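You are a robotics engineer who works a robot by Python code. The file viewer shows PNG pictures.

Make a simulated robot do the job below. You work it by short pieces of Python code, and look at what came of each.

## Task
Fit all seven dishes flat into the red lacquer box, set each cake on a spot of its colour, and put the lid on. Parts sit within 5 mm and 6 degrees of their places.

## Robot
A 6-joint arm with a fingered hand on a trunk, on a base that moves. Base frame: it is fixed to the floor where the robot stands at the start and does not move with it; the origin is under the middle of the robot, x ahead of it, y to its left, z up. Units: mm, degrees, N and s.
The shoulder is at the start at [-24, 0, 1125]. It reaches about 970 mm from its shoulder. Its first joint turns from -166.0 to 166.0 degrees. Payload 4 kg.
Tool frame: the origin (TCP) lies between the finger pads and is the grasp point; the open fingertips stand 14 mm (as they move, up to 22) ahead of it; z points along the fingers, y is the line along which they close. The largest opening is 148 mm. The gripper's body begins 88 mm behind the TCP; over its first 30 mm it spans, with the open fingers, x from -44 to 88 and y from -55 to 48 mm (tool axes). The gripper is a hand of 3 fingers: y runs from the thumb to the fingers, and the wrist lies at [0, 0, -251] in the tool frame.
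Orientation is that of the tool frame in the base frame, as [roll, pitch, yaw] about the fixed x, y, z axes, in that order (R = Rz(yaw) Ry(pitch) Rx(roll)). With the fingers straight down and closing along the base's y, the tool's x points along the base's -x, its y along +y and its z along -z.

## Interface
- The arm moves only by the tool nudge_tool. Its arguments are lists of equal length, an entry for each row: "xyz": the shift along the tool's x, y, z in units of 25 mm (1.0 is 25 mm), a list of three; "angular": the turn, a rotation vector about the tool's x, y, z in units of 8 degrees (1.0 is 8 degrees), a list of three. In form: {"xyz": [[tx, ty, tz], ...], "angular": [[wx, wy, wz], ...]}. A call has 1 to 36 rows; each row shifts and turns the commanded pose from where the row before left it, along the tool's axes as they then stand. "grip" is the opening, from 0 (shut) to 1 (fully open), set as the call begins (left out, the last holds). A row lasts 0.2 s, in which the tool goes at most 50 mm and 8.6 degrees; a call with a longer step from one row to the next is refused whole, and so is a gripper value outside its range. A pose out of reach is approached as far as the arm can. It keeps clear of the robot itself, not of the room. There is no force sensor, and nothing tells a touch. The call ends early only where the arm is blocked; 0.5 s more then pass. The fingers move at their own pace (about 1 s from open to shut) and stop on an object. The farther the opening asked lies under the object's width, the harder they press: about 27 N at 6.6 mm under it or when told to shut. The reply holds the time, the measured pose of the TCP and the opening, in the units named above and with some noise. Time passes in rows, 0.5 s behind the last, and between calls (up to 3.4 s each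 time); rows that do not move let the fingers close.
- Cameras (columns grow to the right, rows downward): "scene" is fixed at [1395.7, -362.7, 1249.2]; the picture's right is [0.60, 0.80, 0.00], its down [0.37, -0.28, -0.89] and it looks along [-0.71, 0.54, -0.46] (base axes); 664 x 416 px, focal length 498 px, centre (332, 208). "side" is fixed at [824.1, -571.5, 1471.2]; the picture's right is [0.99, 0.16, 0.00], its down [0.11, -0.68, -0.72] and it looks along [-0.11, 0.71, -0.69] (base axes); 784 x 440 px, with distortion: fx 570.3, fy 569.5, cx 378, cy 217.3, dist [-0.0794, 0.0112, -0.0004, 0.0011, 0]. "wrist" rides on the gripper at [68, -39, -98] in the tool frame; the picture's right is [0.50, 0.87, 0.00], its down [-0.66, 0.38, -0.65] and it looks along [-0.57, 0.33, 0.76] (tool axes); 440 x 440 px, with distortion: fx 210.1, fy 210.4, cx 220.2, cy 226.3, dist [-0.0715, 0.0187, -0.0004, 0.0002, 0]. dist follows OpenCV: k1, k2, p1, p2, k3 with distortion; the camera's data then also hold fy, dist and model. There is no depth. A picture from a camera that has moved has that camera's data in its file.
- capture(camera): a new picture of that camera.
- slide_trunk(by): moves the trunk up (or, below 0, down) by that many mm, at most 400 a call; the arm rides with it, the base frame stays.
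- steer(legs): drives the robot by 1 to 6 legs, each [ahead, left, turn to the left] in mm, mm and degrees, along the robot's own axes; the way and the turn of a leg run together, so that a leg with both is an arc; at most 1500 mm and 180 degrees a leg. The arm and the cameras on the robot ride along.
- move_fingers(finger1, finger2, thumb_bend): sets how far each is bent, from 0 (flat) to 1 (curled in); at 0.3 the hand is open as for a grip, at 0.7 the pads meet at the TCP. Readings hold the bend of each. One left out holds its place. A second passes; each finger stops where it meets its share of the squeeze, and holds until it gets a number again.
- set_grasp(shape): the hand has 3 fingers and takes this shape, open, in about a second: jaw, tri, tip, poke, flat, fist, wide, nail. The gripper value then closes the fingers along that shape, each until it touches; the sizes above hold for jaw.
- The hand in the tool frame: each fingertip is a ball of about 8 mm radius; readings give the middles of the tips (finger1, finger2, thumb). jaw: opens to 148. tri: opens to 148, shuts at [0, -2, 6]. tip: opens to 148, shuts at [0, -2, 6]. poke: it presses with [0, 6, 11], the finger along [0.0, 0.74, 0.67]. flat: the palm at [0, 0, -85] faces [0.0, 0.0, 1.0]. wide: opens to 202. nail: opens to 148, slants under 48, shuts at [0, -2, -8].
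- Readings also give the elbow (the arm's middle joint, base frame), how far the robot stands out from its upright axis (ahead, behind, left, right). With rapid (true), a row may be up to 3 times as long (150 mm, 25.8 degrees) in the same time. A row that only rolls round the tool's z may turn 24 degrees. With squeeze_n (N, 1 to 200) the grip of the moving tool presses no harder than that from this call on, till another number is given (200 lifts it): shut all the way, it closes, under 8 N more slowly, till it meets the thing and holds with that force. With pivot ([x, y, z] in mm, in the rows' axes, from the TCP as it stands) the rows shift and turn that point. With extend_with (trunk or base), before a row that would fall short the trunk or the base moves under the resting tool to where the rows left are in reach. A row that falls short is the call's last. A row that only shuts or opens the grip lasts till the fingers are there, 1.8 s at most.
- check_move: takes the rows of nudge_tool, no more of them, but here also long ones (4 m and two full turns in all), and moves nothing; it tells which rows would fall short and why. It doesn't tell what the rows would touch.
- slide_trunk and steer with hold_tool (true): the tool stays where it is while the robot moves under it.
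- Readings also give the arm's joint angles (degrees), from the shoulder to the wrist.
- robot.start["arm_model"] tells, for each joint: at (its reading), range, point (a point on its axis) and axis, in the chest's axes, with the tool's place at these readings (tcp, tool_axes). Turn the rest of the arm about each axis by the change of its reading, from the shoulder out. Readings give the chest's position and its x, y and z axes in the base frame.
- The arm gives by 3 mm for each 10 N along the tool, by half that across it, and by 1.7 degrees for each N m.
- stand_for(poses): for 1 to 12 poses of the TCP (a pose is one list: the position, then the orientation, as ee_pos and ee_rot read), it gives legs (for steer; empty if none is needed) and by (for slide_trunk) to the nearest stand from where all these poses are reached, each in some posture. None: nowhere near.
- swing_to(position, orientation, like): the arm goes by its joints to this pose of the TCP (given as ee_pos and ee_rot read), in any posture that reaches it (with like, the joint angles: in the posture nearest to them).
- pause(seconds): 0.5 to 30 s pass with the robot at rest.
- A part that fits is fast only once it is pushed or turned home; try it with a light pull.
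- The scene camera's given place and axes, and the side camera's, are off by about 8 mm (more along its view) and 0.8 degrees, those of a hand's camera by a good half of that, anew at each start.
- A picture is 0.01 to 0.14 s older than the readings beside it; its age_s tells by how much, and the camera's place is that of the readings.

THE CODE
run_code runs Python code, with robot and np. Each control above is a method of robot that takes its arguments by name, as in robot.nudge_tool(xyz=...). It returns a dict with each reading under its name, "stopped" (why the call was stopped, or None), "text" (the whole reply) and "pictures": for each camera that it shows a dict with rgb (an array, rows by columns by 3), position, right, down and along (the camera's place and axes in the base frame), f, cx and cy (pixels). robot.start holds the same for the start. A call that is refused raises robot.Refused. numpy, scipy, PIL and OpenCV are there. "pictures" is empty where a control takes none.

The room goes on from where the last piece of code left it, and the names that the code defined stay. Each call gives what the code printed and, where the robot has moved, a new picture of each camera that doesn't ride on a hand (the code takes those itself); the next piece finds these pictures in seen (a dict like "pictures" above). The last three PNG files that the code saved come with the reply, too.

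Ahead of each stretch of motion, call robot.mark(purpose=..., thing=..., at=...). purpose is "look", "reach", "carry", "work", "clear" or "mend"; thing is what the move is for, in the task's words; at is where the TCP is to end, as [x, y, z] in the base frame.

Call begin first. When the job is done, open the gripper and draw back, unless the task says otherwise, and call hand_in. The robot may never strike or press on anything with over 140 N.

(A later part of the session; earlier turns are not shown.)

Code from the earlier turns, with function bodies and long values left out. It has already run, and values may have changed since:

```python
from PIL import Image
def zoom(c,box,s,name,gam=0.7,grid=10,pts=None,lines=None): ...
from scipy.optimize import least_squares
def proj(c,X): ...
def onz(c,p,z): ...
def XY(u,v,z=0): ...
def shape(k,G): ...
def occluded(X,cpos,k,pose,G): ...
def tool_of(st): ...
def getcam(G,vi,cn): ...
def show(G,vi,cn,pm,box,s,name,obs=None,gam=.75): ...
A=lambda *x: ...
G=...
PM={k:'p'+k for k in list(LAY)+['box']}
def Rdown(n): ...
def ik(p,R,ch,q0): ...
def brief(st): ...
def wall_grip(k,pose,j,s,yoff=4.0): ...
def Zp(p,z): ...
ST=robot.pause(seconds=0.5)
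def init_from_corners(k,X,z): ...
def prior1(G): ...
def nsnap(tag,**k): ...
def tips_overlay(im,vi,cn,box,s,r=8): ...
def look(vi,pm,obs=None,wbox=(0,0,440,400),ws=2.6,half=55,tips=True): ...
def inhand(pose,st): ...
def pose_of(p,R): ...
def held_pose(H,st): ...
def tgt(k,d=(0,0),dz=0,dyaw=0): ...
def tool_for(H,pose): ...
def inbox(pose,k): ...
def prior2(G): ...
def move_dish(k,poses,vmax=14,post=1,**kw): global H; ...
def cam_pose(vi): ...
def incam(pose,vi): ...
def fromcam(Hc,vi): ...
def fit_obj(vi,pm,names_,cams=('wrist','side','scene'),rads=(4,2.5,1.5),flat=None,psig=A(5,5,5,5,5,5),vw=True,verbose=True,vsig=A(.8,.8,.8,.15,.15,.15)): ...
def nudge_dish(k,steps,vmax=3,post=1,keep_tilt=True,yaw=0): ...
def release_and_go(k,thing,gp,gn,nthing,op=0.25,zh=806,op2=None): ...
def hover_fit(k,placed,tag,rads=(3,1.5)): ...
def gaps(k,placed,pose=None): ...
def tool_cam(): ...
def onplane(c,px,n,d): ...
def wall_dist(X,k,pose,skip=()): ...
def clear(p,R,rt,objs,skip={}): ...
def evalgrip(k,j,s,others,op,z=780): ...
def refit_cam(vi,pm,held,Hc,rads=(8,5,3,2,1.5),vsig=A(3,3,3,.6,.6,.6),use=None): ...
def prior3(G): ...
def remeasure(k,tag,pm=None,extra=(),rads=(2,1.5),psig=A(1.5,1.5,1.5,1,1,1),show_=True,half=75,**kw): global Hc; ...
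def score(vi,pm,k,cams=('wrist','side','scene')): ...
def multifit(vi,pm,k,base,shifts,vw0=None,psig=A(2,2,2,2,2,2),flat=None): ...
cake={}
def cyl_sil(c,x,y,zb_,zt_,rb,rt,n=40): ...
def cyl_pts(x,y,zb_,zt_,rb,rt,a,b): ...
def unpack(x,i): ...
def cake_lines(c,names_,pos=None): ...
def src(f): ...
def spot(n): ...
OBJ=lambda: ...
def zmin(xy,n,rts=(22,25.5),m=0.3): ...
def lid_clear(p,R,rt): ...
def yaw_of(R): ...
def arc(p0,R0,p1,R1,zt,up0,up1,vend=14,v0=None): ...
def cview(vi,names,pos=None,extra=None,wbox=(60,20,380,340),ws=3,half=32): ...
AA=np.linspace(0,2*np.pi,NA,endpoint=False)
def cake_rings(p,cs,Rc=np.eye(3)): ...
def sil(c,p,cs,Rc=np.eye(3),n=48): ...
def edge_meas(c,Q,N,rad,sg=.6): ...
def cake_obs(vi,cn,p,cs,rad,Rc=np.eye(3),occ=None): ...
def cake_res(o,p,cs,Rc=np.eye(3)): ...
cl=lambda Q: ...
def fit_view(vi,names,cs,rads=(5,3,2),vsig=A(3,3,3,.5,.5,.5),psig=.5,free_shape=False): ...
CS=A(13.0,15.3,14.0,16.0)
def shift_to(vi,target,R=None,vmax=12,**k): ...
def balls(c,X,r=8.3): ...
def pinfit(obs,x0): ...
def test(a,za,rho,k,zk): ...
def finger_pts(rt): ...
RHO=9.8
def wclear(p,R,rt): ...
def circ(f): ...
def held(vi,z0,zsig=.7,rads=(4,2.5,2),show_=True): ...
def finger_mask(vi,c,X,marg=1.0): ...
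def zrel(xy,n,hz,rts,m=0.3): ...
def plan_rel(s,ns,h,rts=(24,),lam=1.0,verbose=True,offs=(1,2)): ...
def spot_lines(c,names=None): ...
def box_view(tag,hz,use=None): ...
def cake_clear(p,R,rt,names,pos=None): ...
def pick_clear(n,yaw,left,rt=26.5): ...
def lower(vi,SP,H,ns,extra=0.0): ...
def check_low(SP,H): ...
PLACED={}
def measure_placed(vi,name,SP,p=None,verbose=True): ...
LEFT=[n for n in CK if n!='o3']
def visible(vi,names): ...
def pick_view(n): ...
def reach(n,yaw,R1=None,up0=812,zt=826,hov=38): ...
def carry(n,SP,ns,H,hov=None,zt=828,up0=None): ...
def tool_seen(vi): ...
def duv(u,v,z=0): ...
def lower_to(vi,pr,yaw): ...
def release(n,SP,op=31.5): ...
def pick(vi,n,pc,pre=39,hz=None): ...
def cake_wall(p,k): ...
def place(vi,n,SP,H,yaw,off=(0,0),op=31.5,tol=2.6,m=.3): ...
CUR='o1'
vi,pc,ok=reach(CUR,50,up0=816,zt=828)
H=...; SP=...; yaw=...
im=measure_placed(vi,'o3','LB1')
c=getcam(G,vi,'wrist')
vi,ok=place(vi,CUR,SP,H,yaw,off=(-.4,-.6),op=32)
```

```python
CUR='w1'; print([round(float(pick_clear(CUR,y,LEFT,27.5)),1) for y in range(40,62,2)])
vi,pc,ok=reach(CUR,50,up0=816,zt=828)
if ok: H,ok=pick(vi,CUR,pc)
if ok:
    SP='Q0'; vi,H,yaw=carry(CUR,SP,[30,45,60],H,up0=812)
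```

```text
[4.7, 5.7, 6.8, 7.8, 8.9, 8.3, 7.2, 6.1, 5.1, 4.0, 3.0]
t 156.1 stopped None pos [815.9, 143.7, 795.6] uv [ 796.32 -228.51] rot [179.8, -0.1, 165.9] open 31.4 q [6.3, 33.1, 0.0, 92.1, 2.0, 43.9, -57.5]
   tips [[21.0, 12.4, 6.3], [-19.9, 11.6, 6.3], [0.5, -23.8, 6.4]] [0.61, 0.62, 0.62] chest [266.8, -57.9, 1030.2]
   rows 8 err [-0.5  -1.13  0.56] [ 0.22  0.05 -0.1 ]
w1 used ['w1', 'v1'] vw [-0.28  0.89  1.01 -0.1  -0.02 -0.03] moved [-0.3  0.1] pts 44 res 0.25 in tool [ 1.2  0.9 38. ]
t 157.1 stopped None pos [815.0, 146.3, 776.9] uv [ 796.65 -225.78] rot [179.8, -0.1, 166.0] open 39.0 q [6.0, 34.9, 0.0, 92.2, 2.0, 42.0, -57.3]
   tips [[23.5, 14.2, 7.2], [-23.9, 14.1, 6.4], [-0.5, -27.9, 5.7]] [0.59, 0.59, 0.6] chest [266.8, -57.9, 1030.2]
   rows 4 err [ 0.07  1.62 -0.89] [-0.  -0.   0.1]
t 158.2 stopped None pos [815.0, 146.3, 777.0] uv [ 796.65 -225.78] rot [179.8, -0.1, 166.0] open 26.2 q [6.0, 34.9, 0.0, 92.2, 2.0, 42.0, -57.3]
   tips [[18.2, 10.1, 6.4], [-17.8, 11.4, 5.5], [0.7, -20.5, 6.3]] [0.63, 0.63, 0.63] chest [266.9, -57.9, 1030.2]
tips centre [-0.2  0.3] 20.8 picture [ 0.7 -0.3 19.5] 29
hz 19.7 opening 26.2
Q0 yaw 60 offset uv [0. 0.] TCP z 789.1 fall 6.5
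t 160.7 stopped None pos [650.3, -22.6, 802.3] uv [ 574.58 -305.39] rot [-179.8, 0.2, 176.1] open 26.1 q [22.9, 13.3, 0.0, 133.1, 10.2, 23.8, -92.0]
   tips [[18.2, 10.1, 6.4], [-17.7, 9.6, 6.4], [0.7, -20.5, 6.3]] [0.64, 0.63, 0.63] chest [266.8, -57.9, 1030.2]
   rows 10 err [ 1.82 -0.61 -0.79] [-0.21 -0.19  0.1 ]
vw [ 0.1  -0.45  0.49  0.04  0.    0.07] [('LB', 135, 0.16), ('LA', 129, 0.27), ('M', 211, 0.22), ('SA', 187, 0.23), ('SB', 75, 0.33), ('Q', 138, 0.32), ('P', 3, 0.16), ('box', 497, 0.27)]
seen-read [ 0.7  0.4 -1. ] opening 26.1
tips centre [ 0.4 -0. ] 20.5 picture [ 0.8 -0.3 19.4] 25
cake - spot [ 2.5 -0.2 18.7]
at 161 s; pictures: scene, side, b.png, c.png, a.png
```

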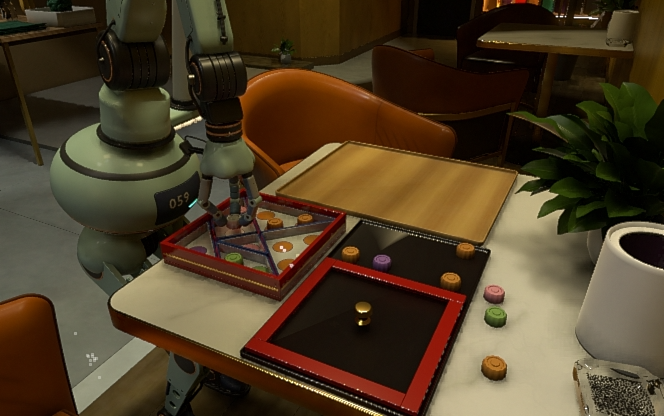

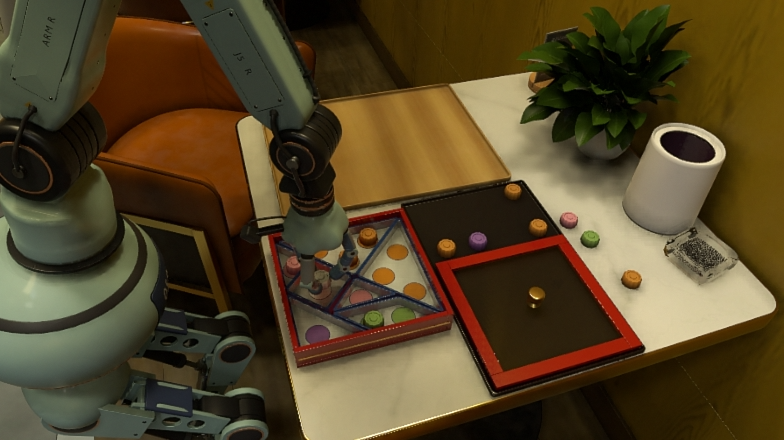

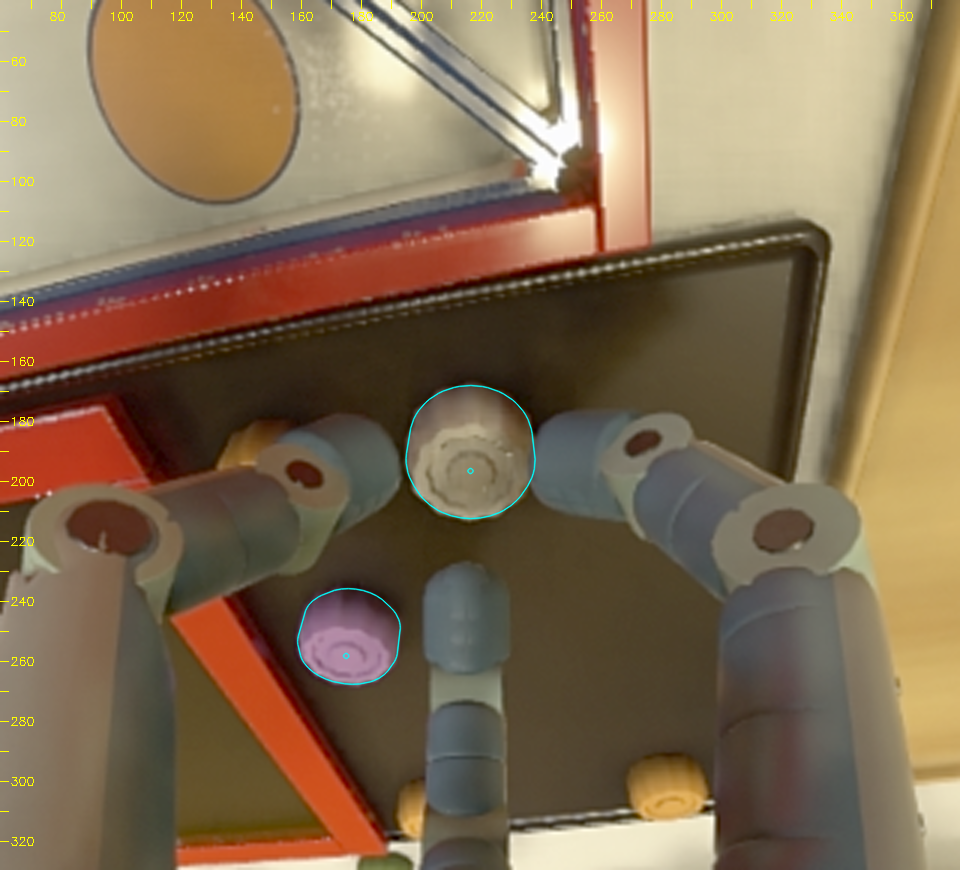

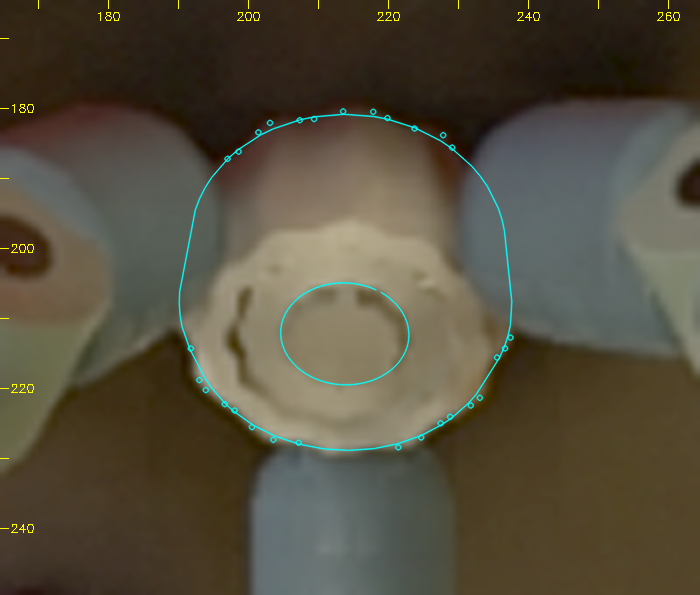

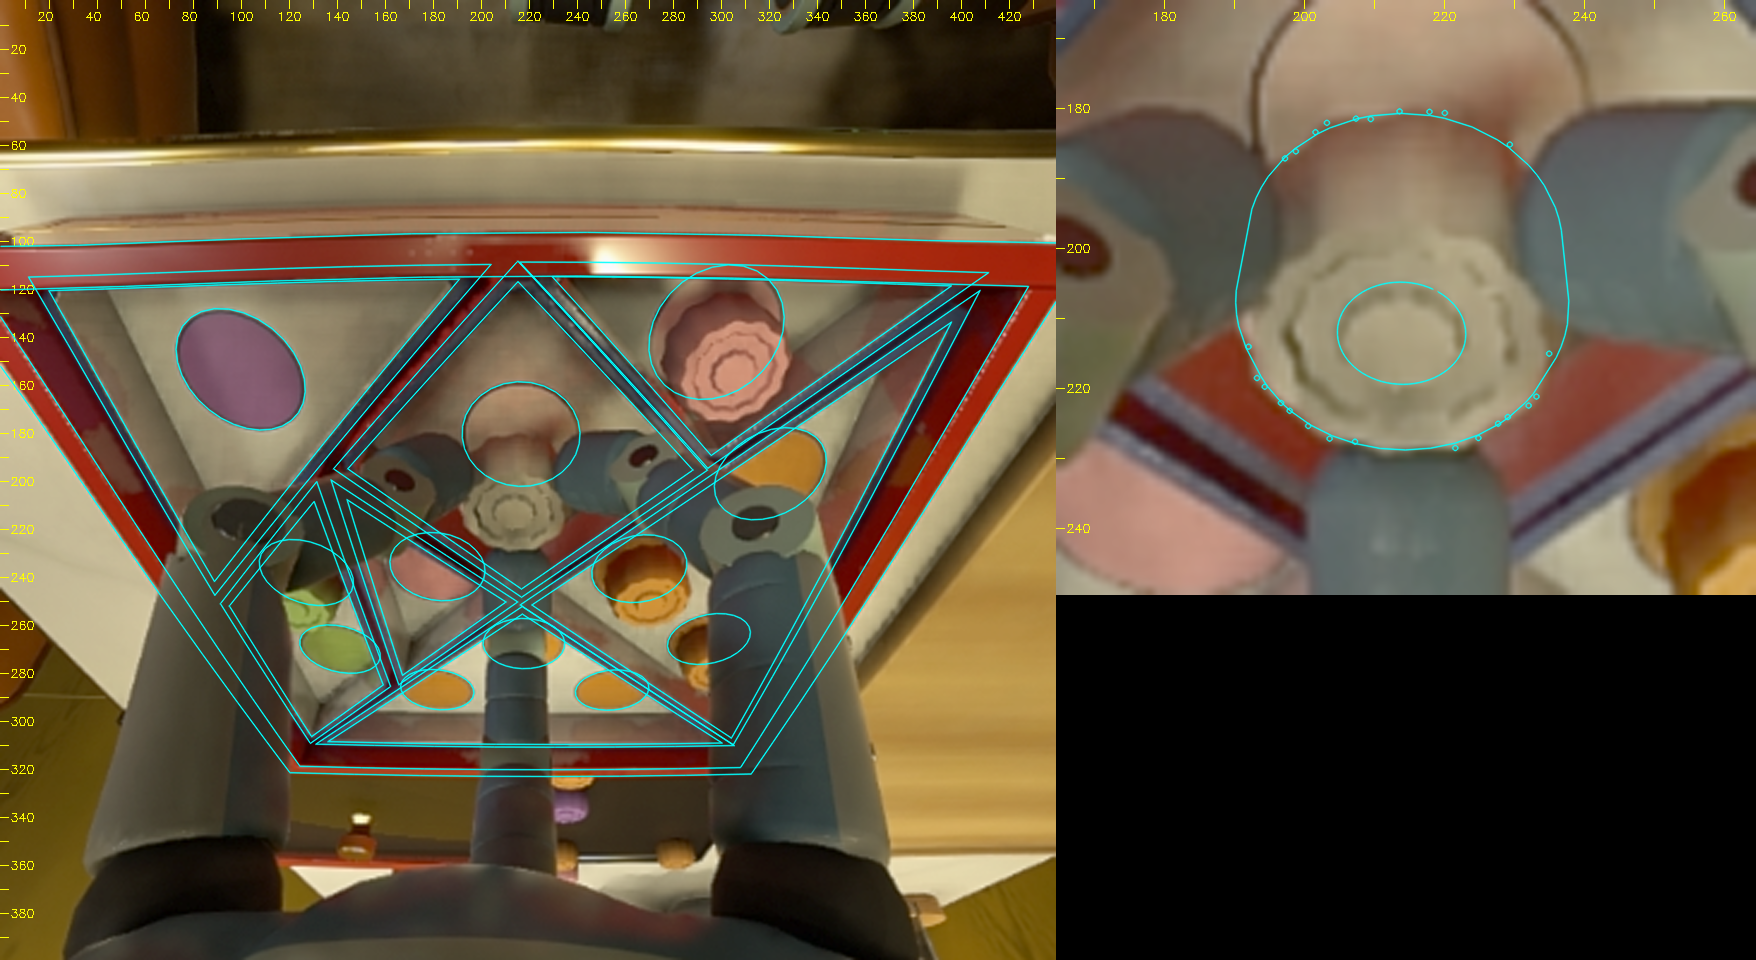

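```python
im=measure_placed(vi,'p1','SA0',spot('SA0')+[2.6,2.1,0]); Image.fromarray(im).save('b.png')
vi,ok=place(vi,CUR,SP,H,yaw,off=(-.5,0),op=32.5)
```

```text
p1 on SA0 off [2.3 1.7] 2.8 46
release z 790.0 fall 7.5
t 161.8 stopped None pos [647.3, -22.2, 792.4] uv [ 572.06 -303.71] rot [-179.8, 0.2, 176.1] open 25.5 q [22.7, 14.4, 0.0, 133.9, 10.8, 21.9, -92.6]
   tips [[18.2, 10.1, 6.4], [-17.7, 9.6, 6.4], [0.7, -20.5, 6.3]] [0.63, 0.63, 0.63] chest [266.8, -57.9, 1030.2]
   rows 3 err [-0.13  0.43  1.34] [-0.04 -0.23  0.07]
vw [ 0.68 -0.44  0.12  0.04 -0.    0.11] [('LB', 137, 0.16), ('LA', 120, 0.25), ('M', 160, 0.19), ('SA', 212, 0.35), ('SB', 86, 0.36), ('Q', 131, 0.38), ('box', 490, 0.24)]
cake - spot [-1.1 -0.5  9.2] clear held 3.8 open 0.9
uv [-1.2  0.   9.2] cake-wall 19.0
t 162.7 stopped None pos [647.3, -22.2, 792.4] uv [ 572.06 -303.71] rot [-179.8, 0.2, 176.1] open 30.9 q [22.7, 14.4, 0.0, 133.9, 10.8, 21.9, -92.6]
   tips [[20.7, 10.9, 6.3], [-20.9, 12.1, 6.6], [-0.7, -23.8, 6.5]] [0.61, 0.61, 0.62] chest [266.8, -57.9, 1030.2]
vw [ 0.73 -0.49  0.18  0.04 -0.01  0.1 ] [('LB', 131, 0.15), ('LA', 127, 0.22), ('M', 156, 0.2), ('SA', 207, 0.31), ('SB', 103, 0.4), ('Q', 141, 0.39), ('box', 479, 0.23)]
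w1 on Q0 off [-3.4 -1.9] 3.8 36
at 163 s; pictures: scene, side, b.png, a.png
```

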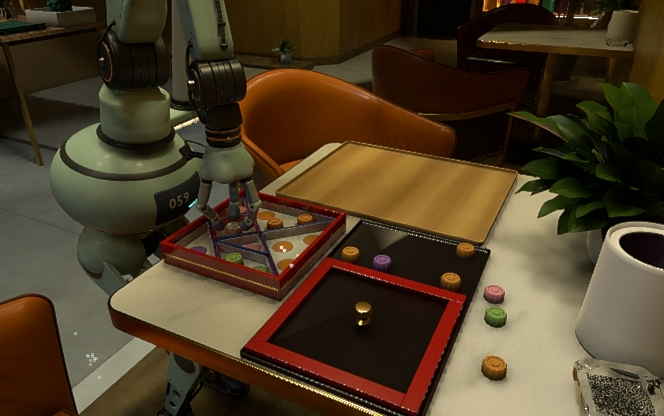

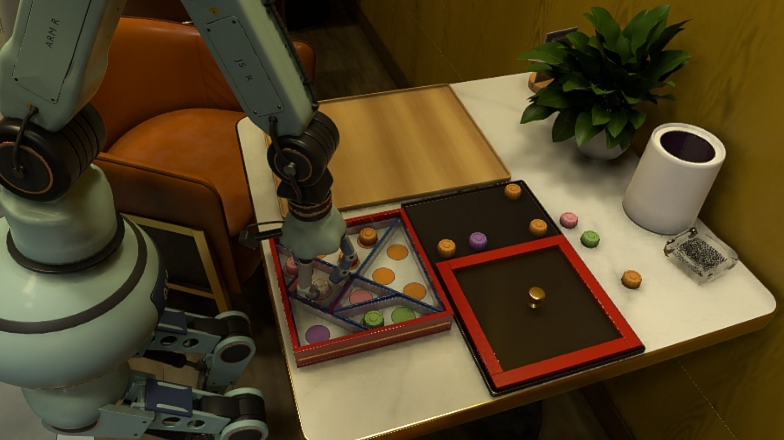

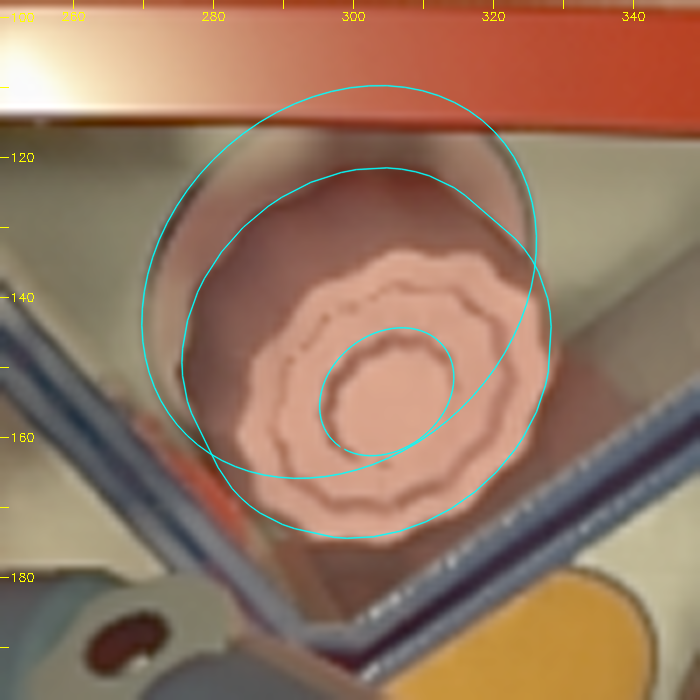

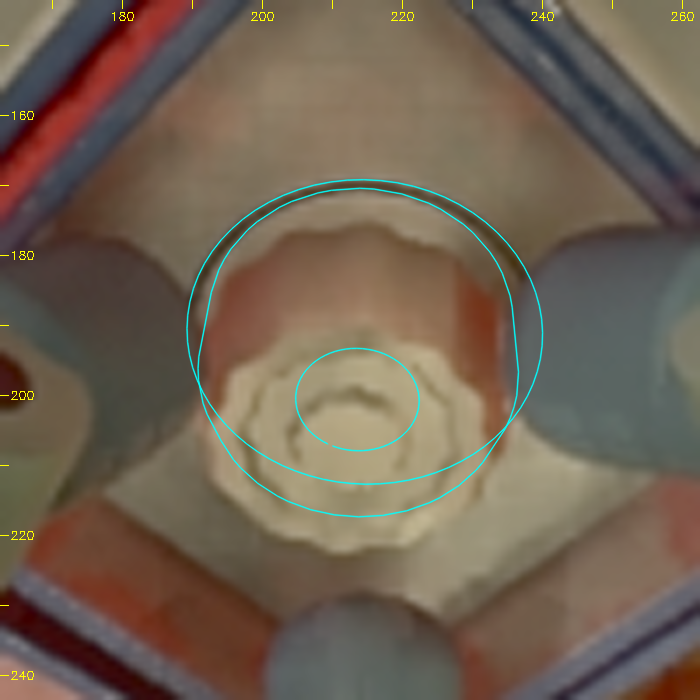

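```python
def remeasure(vi,name,SP,p):
    p=p.copy(); occ=lambda X,c:np.any([occluded(X,c['position'],q,G[PM[q]],G) for q in PM],0)
    for rad in(2.5,2):
        o=cake_obs(vi,'wrist',p,CS,rad,occ=occ)
        p=np.r_[least_squares(lambda x:cake_res(o,np.r_[x,p[2]],CS),p[:2],loss='soft_l1',f_scale=.7).x,p[2]]
    PLACED[name]=(SP,p); print(name,SP,np.round((p-spot(SP))[:2],1),np.round(np.median(np.abs(cake_res(o,p,CS))),2),len(o['i']))
c=getcam(G,vi,'wrist'); p=onz(c,A(212.7,205.5),779.1); print(p-spot('Q0')); remeasure(vi,'w1','Q0',Zp(p,763.1))
G['plid']=A(*XY(883,-425.5,757),-64,0,0); G['lo']=A(118.5);G['li']=A(98.5);G['lh']=A(12.);G['lf']=A(6.)
PL=dict(PM,lid='plid')
print(shape('lid',G))
a=show(G,vi,'scene',{'lid':'plid'},(230,245,480,416),5,None); b=show(G,vi,'side',{'lid':'plid'},(420,225,660,400),5,None)
Image.fromarray(a).save('a.png');Image.fromarray(b).save('b.png')
```

```text
[ 0.37 -0.83 16.  ]
w1 Q0 [ 0.6 -0.9] 0.32 38
(array([[-118.5, -118.5],
       [ 118.5, -118.5],
       [ 118.5,  118.5],
       [-118.5,  118.5]]), array([[-98.5, -98.5],
       [ 98.5, -98.5],
       [ 98.5,  98.5],
       [-98.5,  98.5]]), np.float64(12.0), np.float64(6.0))
at 163 s; pictures: a.png, b.png
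```

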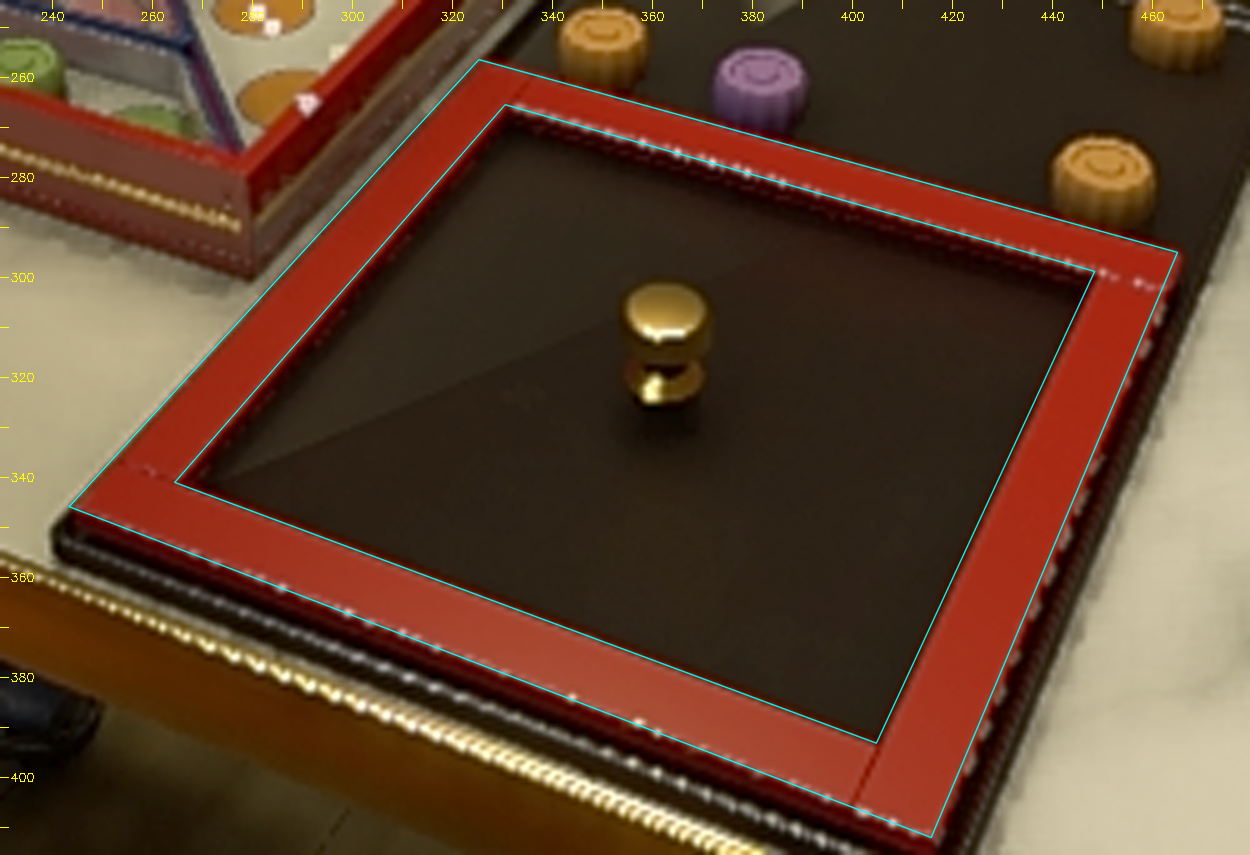

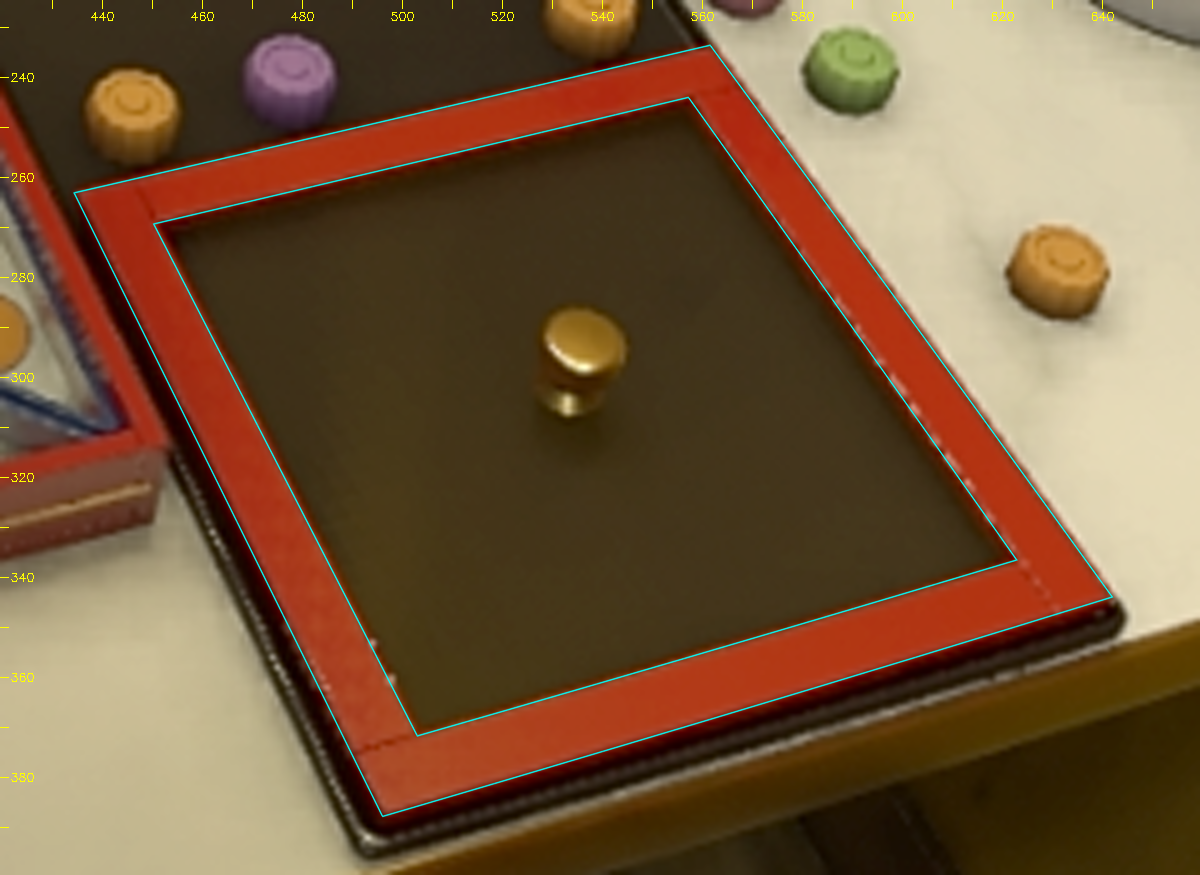

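```python
CUR='v1'; print([round(float(pick_clear(CUR,y,LEFT,27)),1) for y in range(24,38,2)])
vi,pc,ok=reach(CUR,30,up0=812,zt=828)
if ok: H,ok=pick(vi,CUR,pc,pre=38)
if ok:
    SP='M0'; vi,H,yaw=carry(CUR,SP,[43,45,47],H)
```

```text
[2.0, 2.8, 3.7, 4.5, 3.7, 2.8, 2.0]
t 165.2 stopped None pos [889.4, 124.6, 794.7] uv [ 854.01 -277.9 ] rot [179.9, -0.3, 146.1] open 31.1 q [10.4, 42.0, 0.0, 74.3, 2.9, 53.3, -42.2]
   tips [[21.3, 12.0, 6.0], [-20.9, 12.1, 6.6], [-0.7, -23.8, 6.5]] [0.61, 0.61, 0.62] chest [266.7, -57.9, 1030.2]
   rows 11 err [-1.11 -1.09 -0.34] [0.25 0.19 0.1 ]
v1 used ['o2', 'o4', 'v1', 'o5'] vw [-0.28  0.17 -0.54  0.18 -0.15 -0.11] moved [-0.2  0.1] pts 43 res 0.25 in tool [ 0.1  1.  38. ]
t 166.4 stopped None pos [889.5, 126.4, 776.8] uv [ 854.89 -276.32] rot [179.8, -0.3, 146.2] open 36.5 q [10.2, 43.6, 0.0, 74.3, 2.9, 51.5, -42.1]
   tips [[23.7, 13.4, 6.1], [-23.5, 14.1, 5.6], [0.0, -25.8, 6.5]] [0.6, 0.6, 0.6] chest [266.9, -57.8, 1030.2]
   rows 4 err [ 0.07  1.14 -0.52] [ 0.08 -0.06  0.1 ]
t 167.7 stopped None pos [889.4, 126.4, 776.7] uv [ 854.8  -276.28] rot [179.8, -0.3, 146.2] open 25.1 q [10.2, 43.6, 0.0, 74.4, 2.9, 51.5, -42.1]
   tips [[17.9, 10.0, 6.5], [-17.8, 10.7, 6.1], [-0.2, -20.4, 5.9]] [0.63, 0.63, 0.63] chest [266.8, -57.9, 1030.2]
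tips centre [-0.1  0.2] 20.6 picture [ 0.8  0.2 18.8] 30
hz 19.3 opening 25.1
M0 yaw 45 offset uv [-0.  1.] TCP z 793.1 fall 11.2
t 170.6 stopped None pos [662.0, -103.4, 807.5] uv [ 549.67 -383.14] rot [-179.9, 0.0, 160.9] open 24.7 q [36.0, 15.1, 0.0, 129.9, 13.8, 26.9, -92.7]
   tips [[17.9, 10.0, 6.5], [-17.8, 10.9, 4.6], [-0.3, -19.9, 5.9]] [0.63, 0.63, 0.63] chest [266.8, -57.8, 1030.2]
   rows 12 err [-1.75  1.27  0.37] [-0.09  0.03 -0.1 ]
vw [ 1.12 -0.37  0.81  0.02 -0.24  0.02] [('LB', 183, 0.22), ('LA', 89, 0.2), ('M', 83, 0.34), ('SA', 59, 0.22), ('Q', 145, 0.34), ('P', 93, 0.19), ('box', 324, 0.22)]
seen-read [ 0.4 -0.4 -0.6] opening 24.7
tips centre [-0.2  0.5] 20.4 picture [ 0.9  0.5 18.5] 23
cake - spot [-1.8  1.9 25.1]
at 171 s; pictures: scene, side, b.png, c.png, a.png
```

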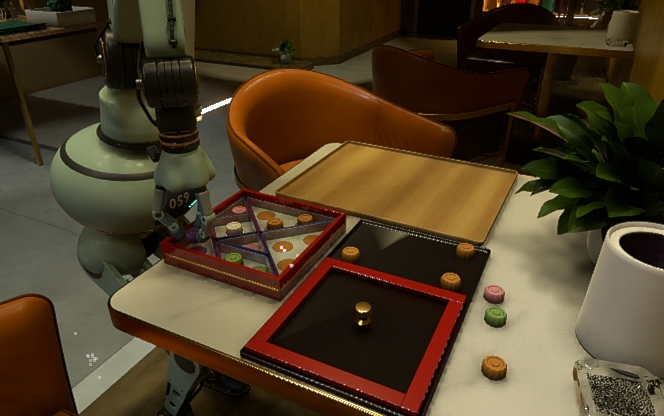

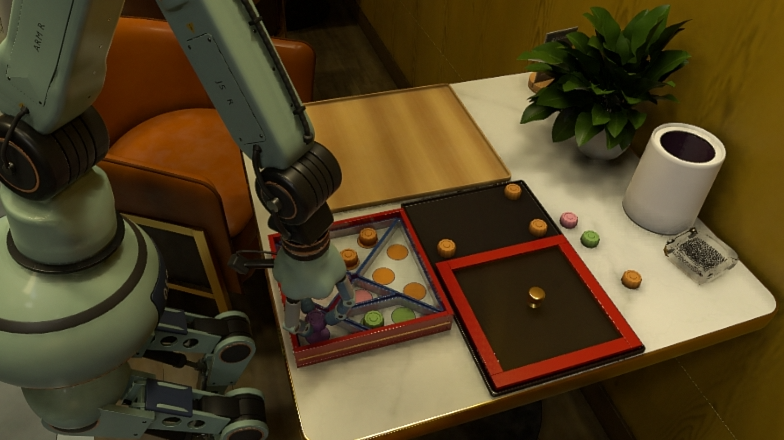

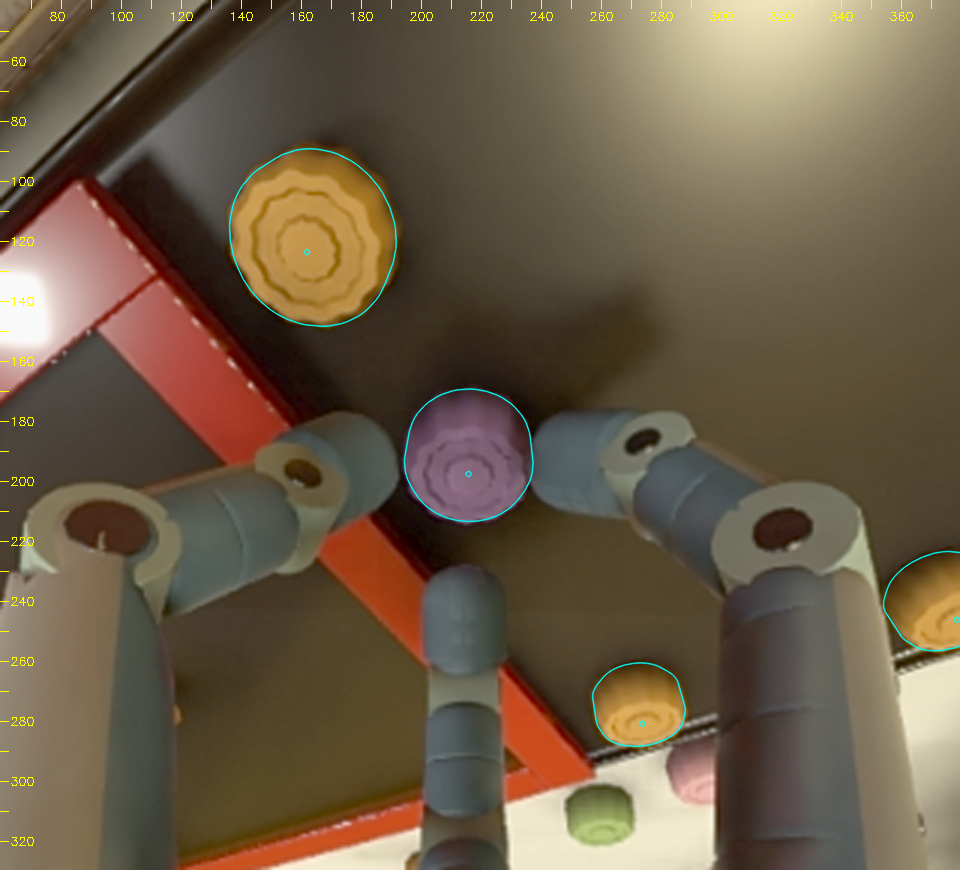

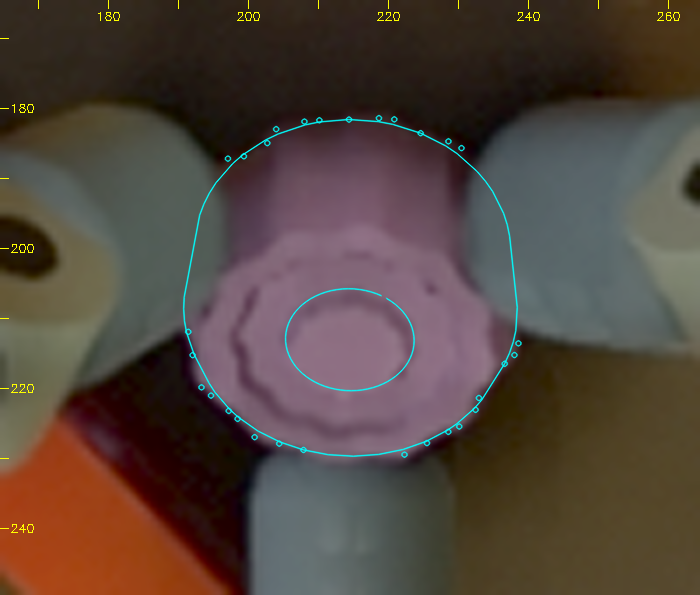

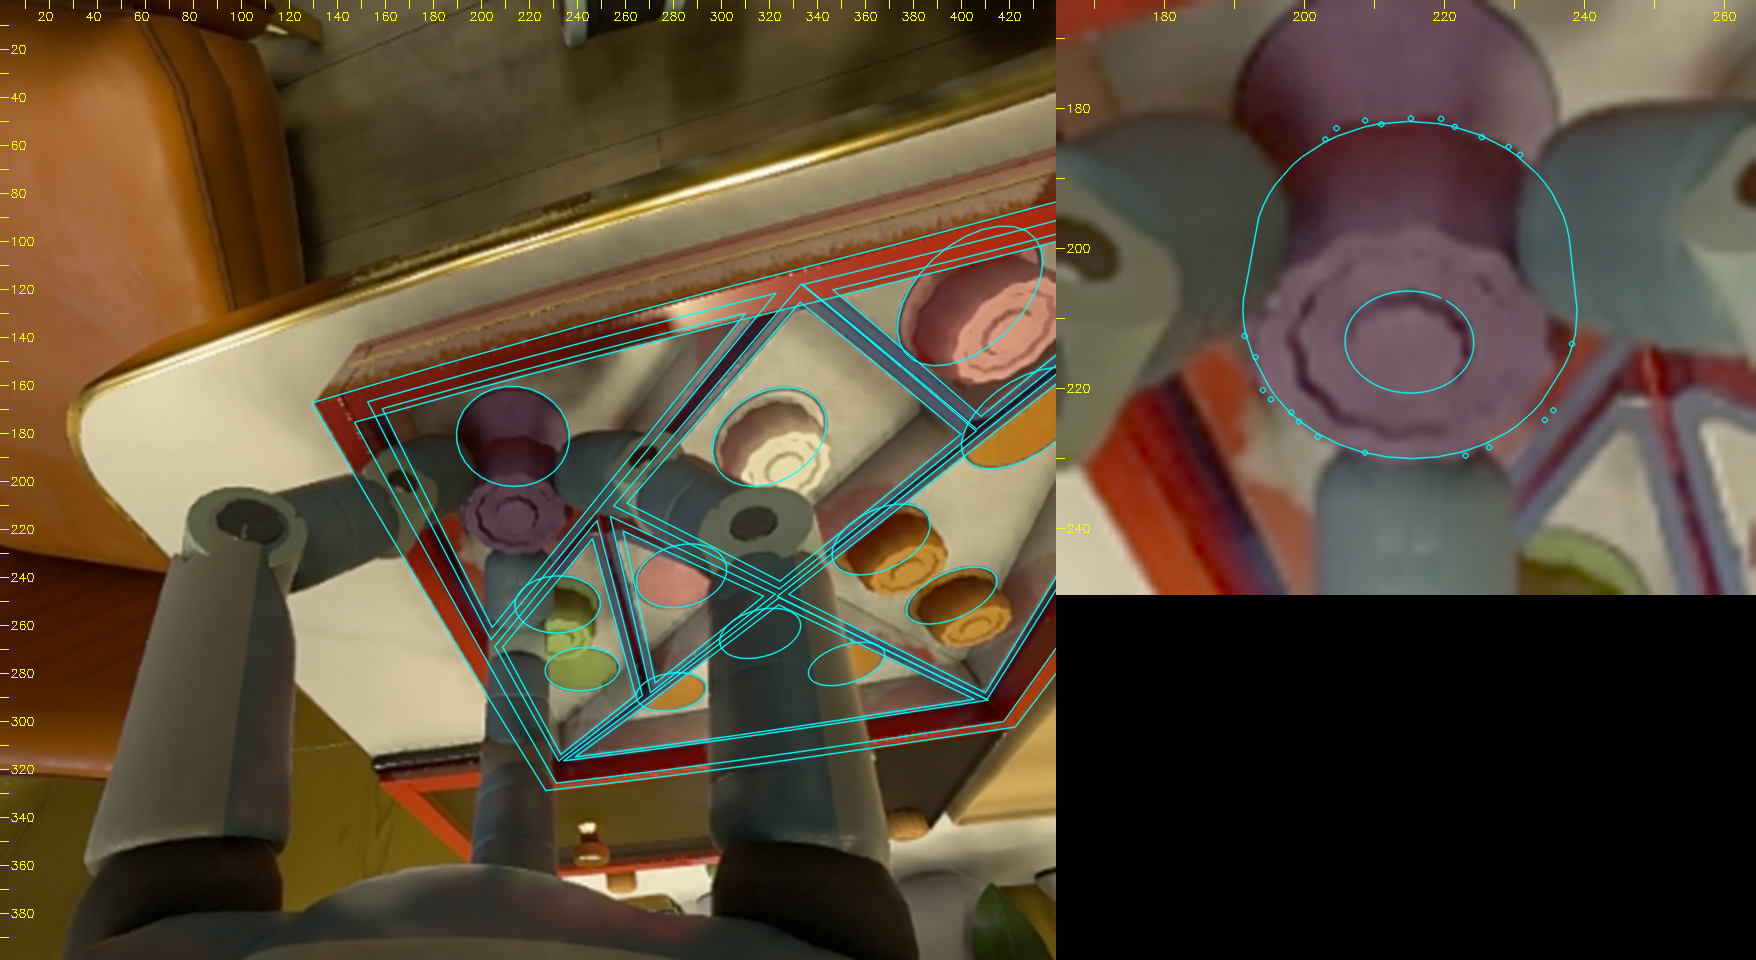

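```python
def measure_placed(vi,name,SP,p=None):
    p=spot(SP) if p is None else p; p0=p.copy()
    occ=lambda X,c:np.any([occluded(X,c['position'],q,G[PM[q]],G) for q in PM],0)
    for rad in(3,2.5,2):
        o=cake_obs(vi,'wrist',p,CS,rad,occ=occ)
        p=np.r_[least_squares(lambda x:np.r_[cake_res(o,np.r_[x,p0[2]],CS)/1.5,(x-p0[:2])/6],p[:2],loss='soft_l1',f_scale=.7).x,p0[2]]
    PLACED[name]=(SP,p); d=p-spot(SP); print(name,'on',SP,'off',np.round(d[:2],1),round(np.linalg.norm(d[:2]),1),len(o['i']))
    c=getcam(G,vi,'wrist'); q=proj(c,p+[0,0,8]).astype(int); b=(max(q[0]-50,0),max(q[1]-50,0),q[0]+50,q[1]+50)
    return zoom(c,b,7,None,gam=.6,lines=[cl(sil(c,p,CS)[0]),proj(c,p+[0,0,16]+np.c_[5.8*np.cos(AA),5.8*np.sin(AA),0*AA])]+spot_lines(c,[SP]))
vi,ok=place(vi,CUR,SP,H,yaw,off=(0,.6),op=32)
```

```text
release z 794.0 fall 12.3
t 171.5 stopped None pos [665.1, -105.9, 794.0] uv [ 551.36 -386.74] rot [-179.8, -0.1, 160.9] open 24.7 q [36.0, 17.4, 0.0, 129.6, 14.6, 25.1, -93.7]
   tips [[17.9, 10.0, 6.5], [-17.8, 10.9, 4.6], [-0.3, -19.9, 5.9]] [0.63, 0.63, 0.63] chest [266.9, -57.9, 1030.2]
   rows 3 err [ 1.57 -1.09 -0.62] [-0.3   0.11 -0.3 ]
vw [ 0.58 -0.49  0.22 -0.07 -0.04 -0.08] [('LB', 170, 0.23), ('LA', 98, 0.14), ('M', 85, 0.4), ('SA', 42, 0.3), ('Q', 152, 0.25), ('P', 88, 0.15), ('box', 303, 0.26)]
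cake - spot [ 0.5 -0.6 11.6] clear held 1.2 open -1.0
uv [ 0.2 -0.7 11.6] cake-wall 12.6
t 172.3 stopped None pos [665.0, -105.8, 794.3] uv [ 551.32 -386.61] rot [-179.8, 0.0, 160.7] open 30.1 q [36.0, 17.3, 0.0, 129.6, 14.6, 25.1, -93.6]
   tips [[21.8, 12.0, 5.2], [-21.2, 11.2, 6.4], [-0.2, -23.4, 6.7]] [0.61, 0.61, 0.62] chest [266.8, -57.9, 1030.2]
vw [ 0.44 -0.48  0.33 -0.06 -0.02 -0.07] [('LB', 169, 0.25), ('LA', 95, 0.13), ('M', 83, 0.36), ('SA', 45, 0.37), ('SB', 17, 0.99), ('Q', 144, 0.22), ('P', 116, 0.17), ('box', 300, 0.3)]
v1 on M0 off [0.9 0.4] 1.0 36
at 172 s; pictures: scene, side, a.png
```

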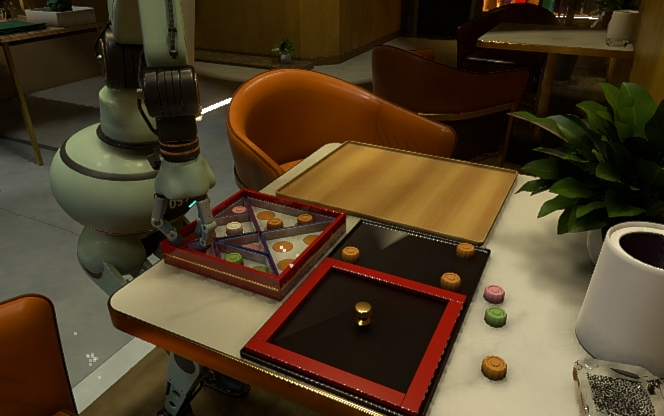

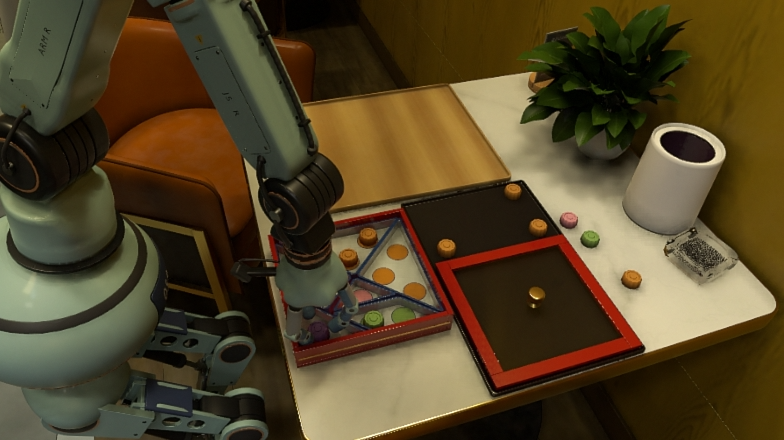

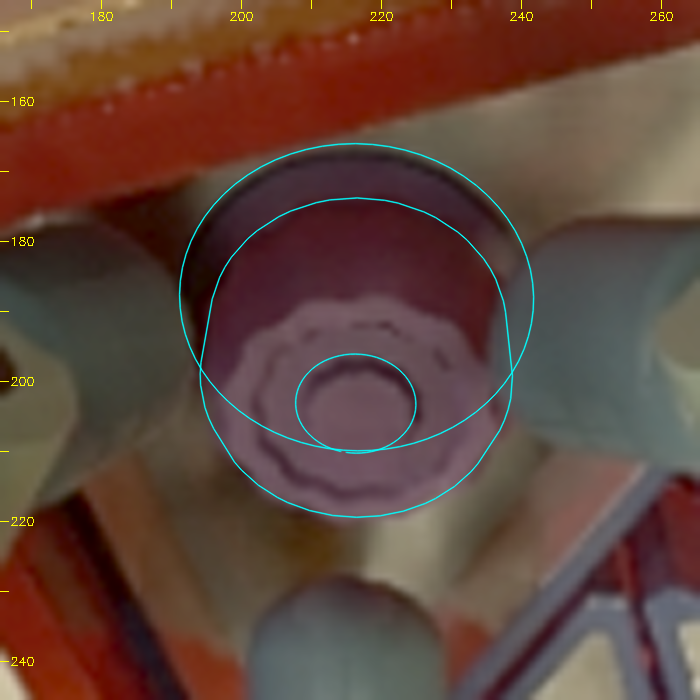

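```python
CUR='o4'
for rt_ in(25,26):
  for y in range(28,44,2):
    p=cake[CUR]+[0,0,20];R=Rdown(y)
    print(rt_,y,'box',round(clear(p,R,rt_,{'box':G['pbox']})['box'].min()+8.3-RHO,1),'lid',round(lid_clear(p,R,rt_)+8.3-RHO,1))
# path check for the arc from here
p0,R0=tool_of(ST); w=arc(p0,R0,Zp(cake[CUR],796),Rdown(34),830,816,812)
pts=[(p0,R0)]+[(a[0],a[1]) for a in w]
print([round(min(clear(a[0]+(b[0]-a[0])*s,a[1],24,{'box':G['pbox']})['box'].min()-1.5 for s in np.linspace(0,1,12)),1) for a,b in zip(pts[:-1],pts[1:])])
```

```text
25 28 box 2.0 lid 4.5
25 30 box 2.7 lid 5.3
25 32 box 3.4 lid 4.5
25 34 box 4.2 lid 3.7
25 36 box 5.0 lid 2.9
25 38 box 5.9 lid 2.2
25 40 box 6.8 lid 1.5
25 42 box 7.8 lid 0.8
26 28 box 1.2 lid 4.0
26 30 box 1.9 lid 4.8
26 32 box 2.7 lid 4.0
26 34 box 3.4 lid 3.2
26 36 box 4.3 lid 2.4
26 38 box 5.2 lid 1.6
26 40 box 6.1 lid 0.9
26 42 box 7.1 lid 0.2
[np.float64(-0.3), np.float64(12.4), np.float64(22.5), np.float64(22.9), np.float64(23.3), np.float64(21.2), np.float64(13.5)]
at 172 s; pictures: none, as the robot has not moved
```

```python
HZ=20.0
vi,pc,ok=reach(CUR,34,up0=816,zt=830,hov=39)
if ok: H,ok=pick(vi,CUR,pc,pre=36.5)
if ok:
    SP='LB2'; vi,H,yaw=carry(CUR,SP,[88,90,92],H,up0=814,zt=830)
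```

```text
t 174.7 stopped None pos [837.1, 102.4, 798.6] uv [ 797.27 -274.92] rot [179.7, -0.3, 150.3] open 30.2 q [11.2, 34.0, 0.0, 90.0, 3.4, 45.5, -47.9]
   tips [[21.8, 12.0, 5.2], [-21.2, 11.2, 6.4], [-0.2, -23.4, 6.7]] [0.61, 0.61, 0.62] chest [266.8, -57.9, 1030.2]
   rows 10 err [-1.3   2.52  2.56] [0.41 0.11 0.3 ]
o4 used ['o4'] vw [-0.59 -0.15  0.25  0.01 -0.03 -0.  ] moved [-0.   0.2] pts 42 res 0.37 in tool [-0.6 -1.1 40.2]
t 176.0 stopped None pos [835.9, 99.5, 778.2] uv [ 794.92 -277.  ] rot [179.6, -0.3, 150.3] open 35.1 q [11.3, 35.8, 0.0, 90.6, 3.6, 43.1, -48.3]
   tips [[22.3, 12.9, 5.9], [-21.7, 14.0, 5.7], [0.2, -27.8, 6.0]] [0.6, 0.6, 0.6] chest [266.8, -57.9, 1030.2]
   rows 4 err [-0.8  -1.55 -0.45] [ 0.09 -0.05 -0.  ]
t 176.8 stopped None pos [836.0, 99.6, 778.0] uv [ 795.05 -276.96] rot [179.6, -0.3, 150.3] open 24.6 q [11.3, 35.9, 0.0, 90.5, 3.6, 43.1, -48.3]
   tips [[17.9, 9.8, 5.5], [-17.6, 9.7, 5.5], [0.5, -21.4, 5.5]] [0.63, 0.63, 0.63] chest [266.9, -57.9, 1030.2]
tips centre [ 0.2 -0.8] 20.6 picture [ 0.6 -0.3 20.3] 30
hz 20.7 opening 24.6
LB2 yaw 90 offset uv [-0. -1.] TCP z 794.4 fall 10.9
t 179.5 stopped None pos [625.8, 57.5, 807.3] uv [ 587.67 -222.65] rot [-179.6, -0.2, -154.2] open 25.1 q [8.6, 10.9, 0.0, 134.4, 2.8, 24.2, -101.0]
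   tips [[17.9, 9.8, 5.5], [-18.1, 10.1, 5.8], [0.5, -21.4, 5.5]] [0.63, 0.63, 0.63] chest [266.8, -57.9, 1030.2]
   rows 11 err [ 0.64 -1.08 -1.06] [-0.45  0.01 -0.2 ]
vw [-0.14 -0.11  0.37  0.08 -0.13  0.08] [('LB', 233, 0.15), ('LA', 136, 0.24), ('M', 13, 0.05), ('SA', 239, 0.39), ('SB', 133, 0.62), ('Q', 269, 0.21), ('box', 220, 0.22)]
seen-read [0.9 0.8 0.3] opening 25.1
tips centre [-0.2 -0.6] 20.8 picture [ 0.6  0.2 20.1] 28
cake - spot [ 1.8 -1.1 24.3]
at 179 s; pictures: scene, side, b.png, c.png, a.png
```

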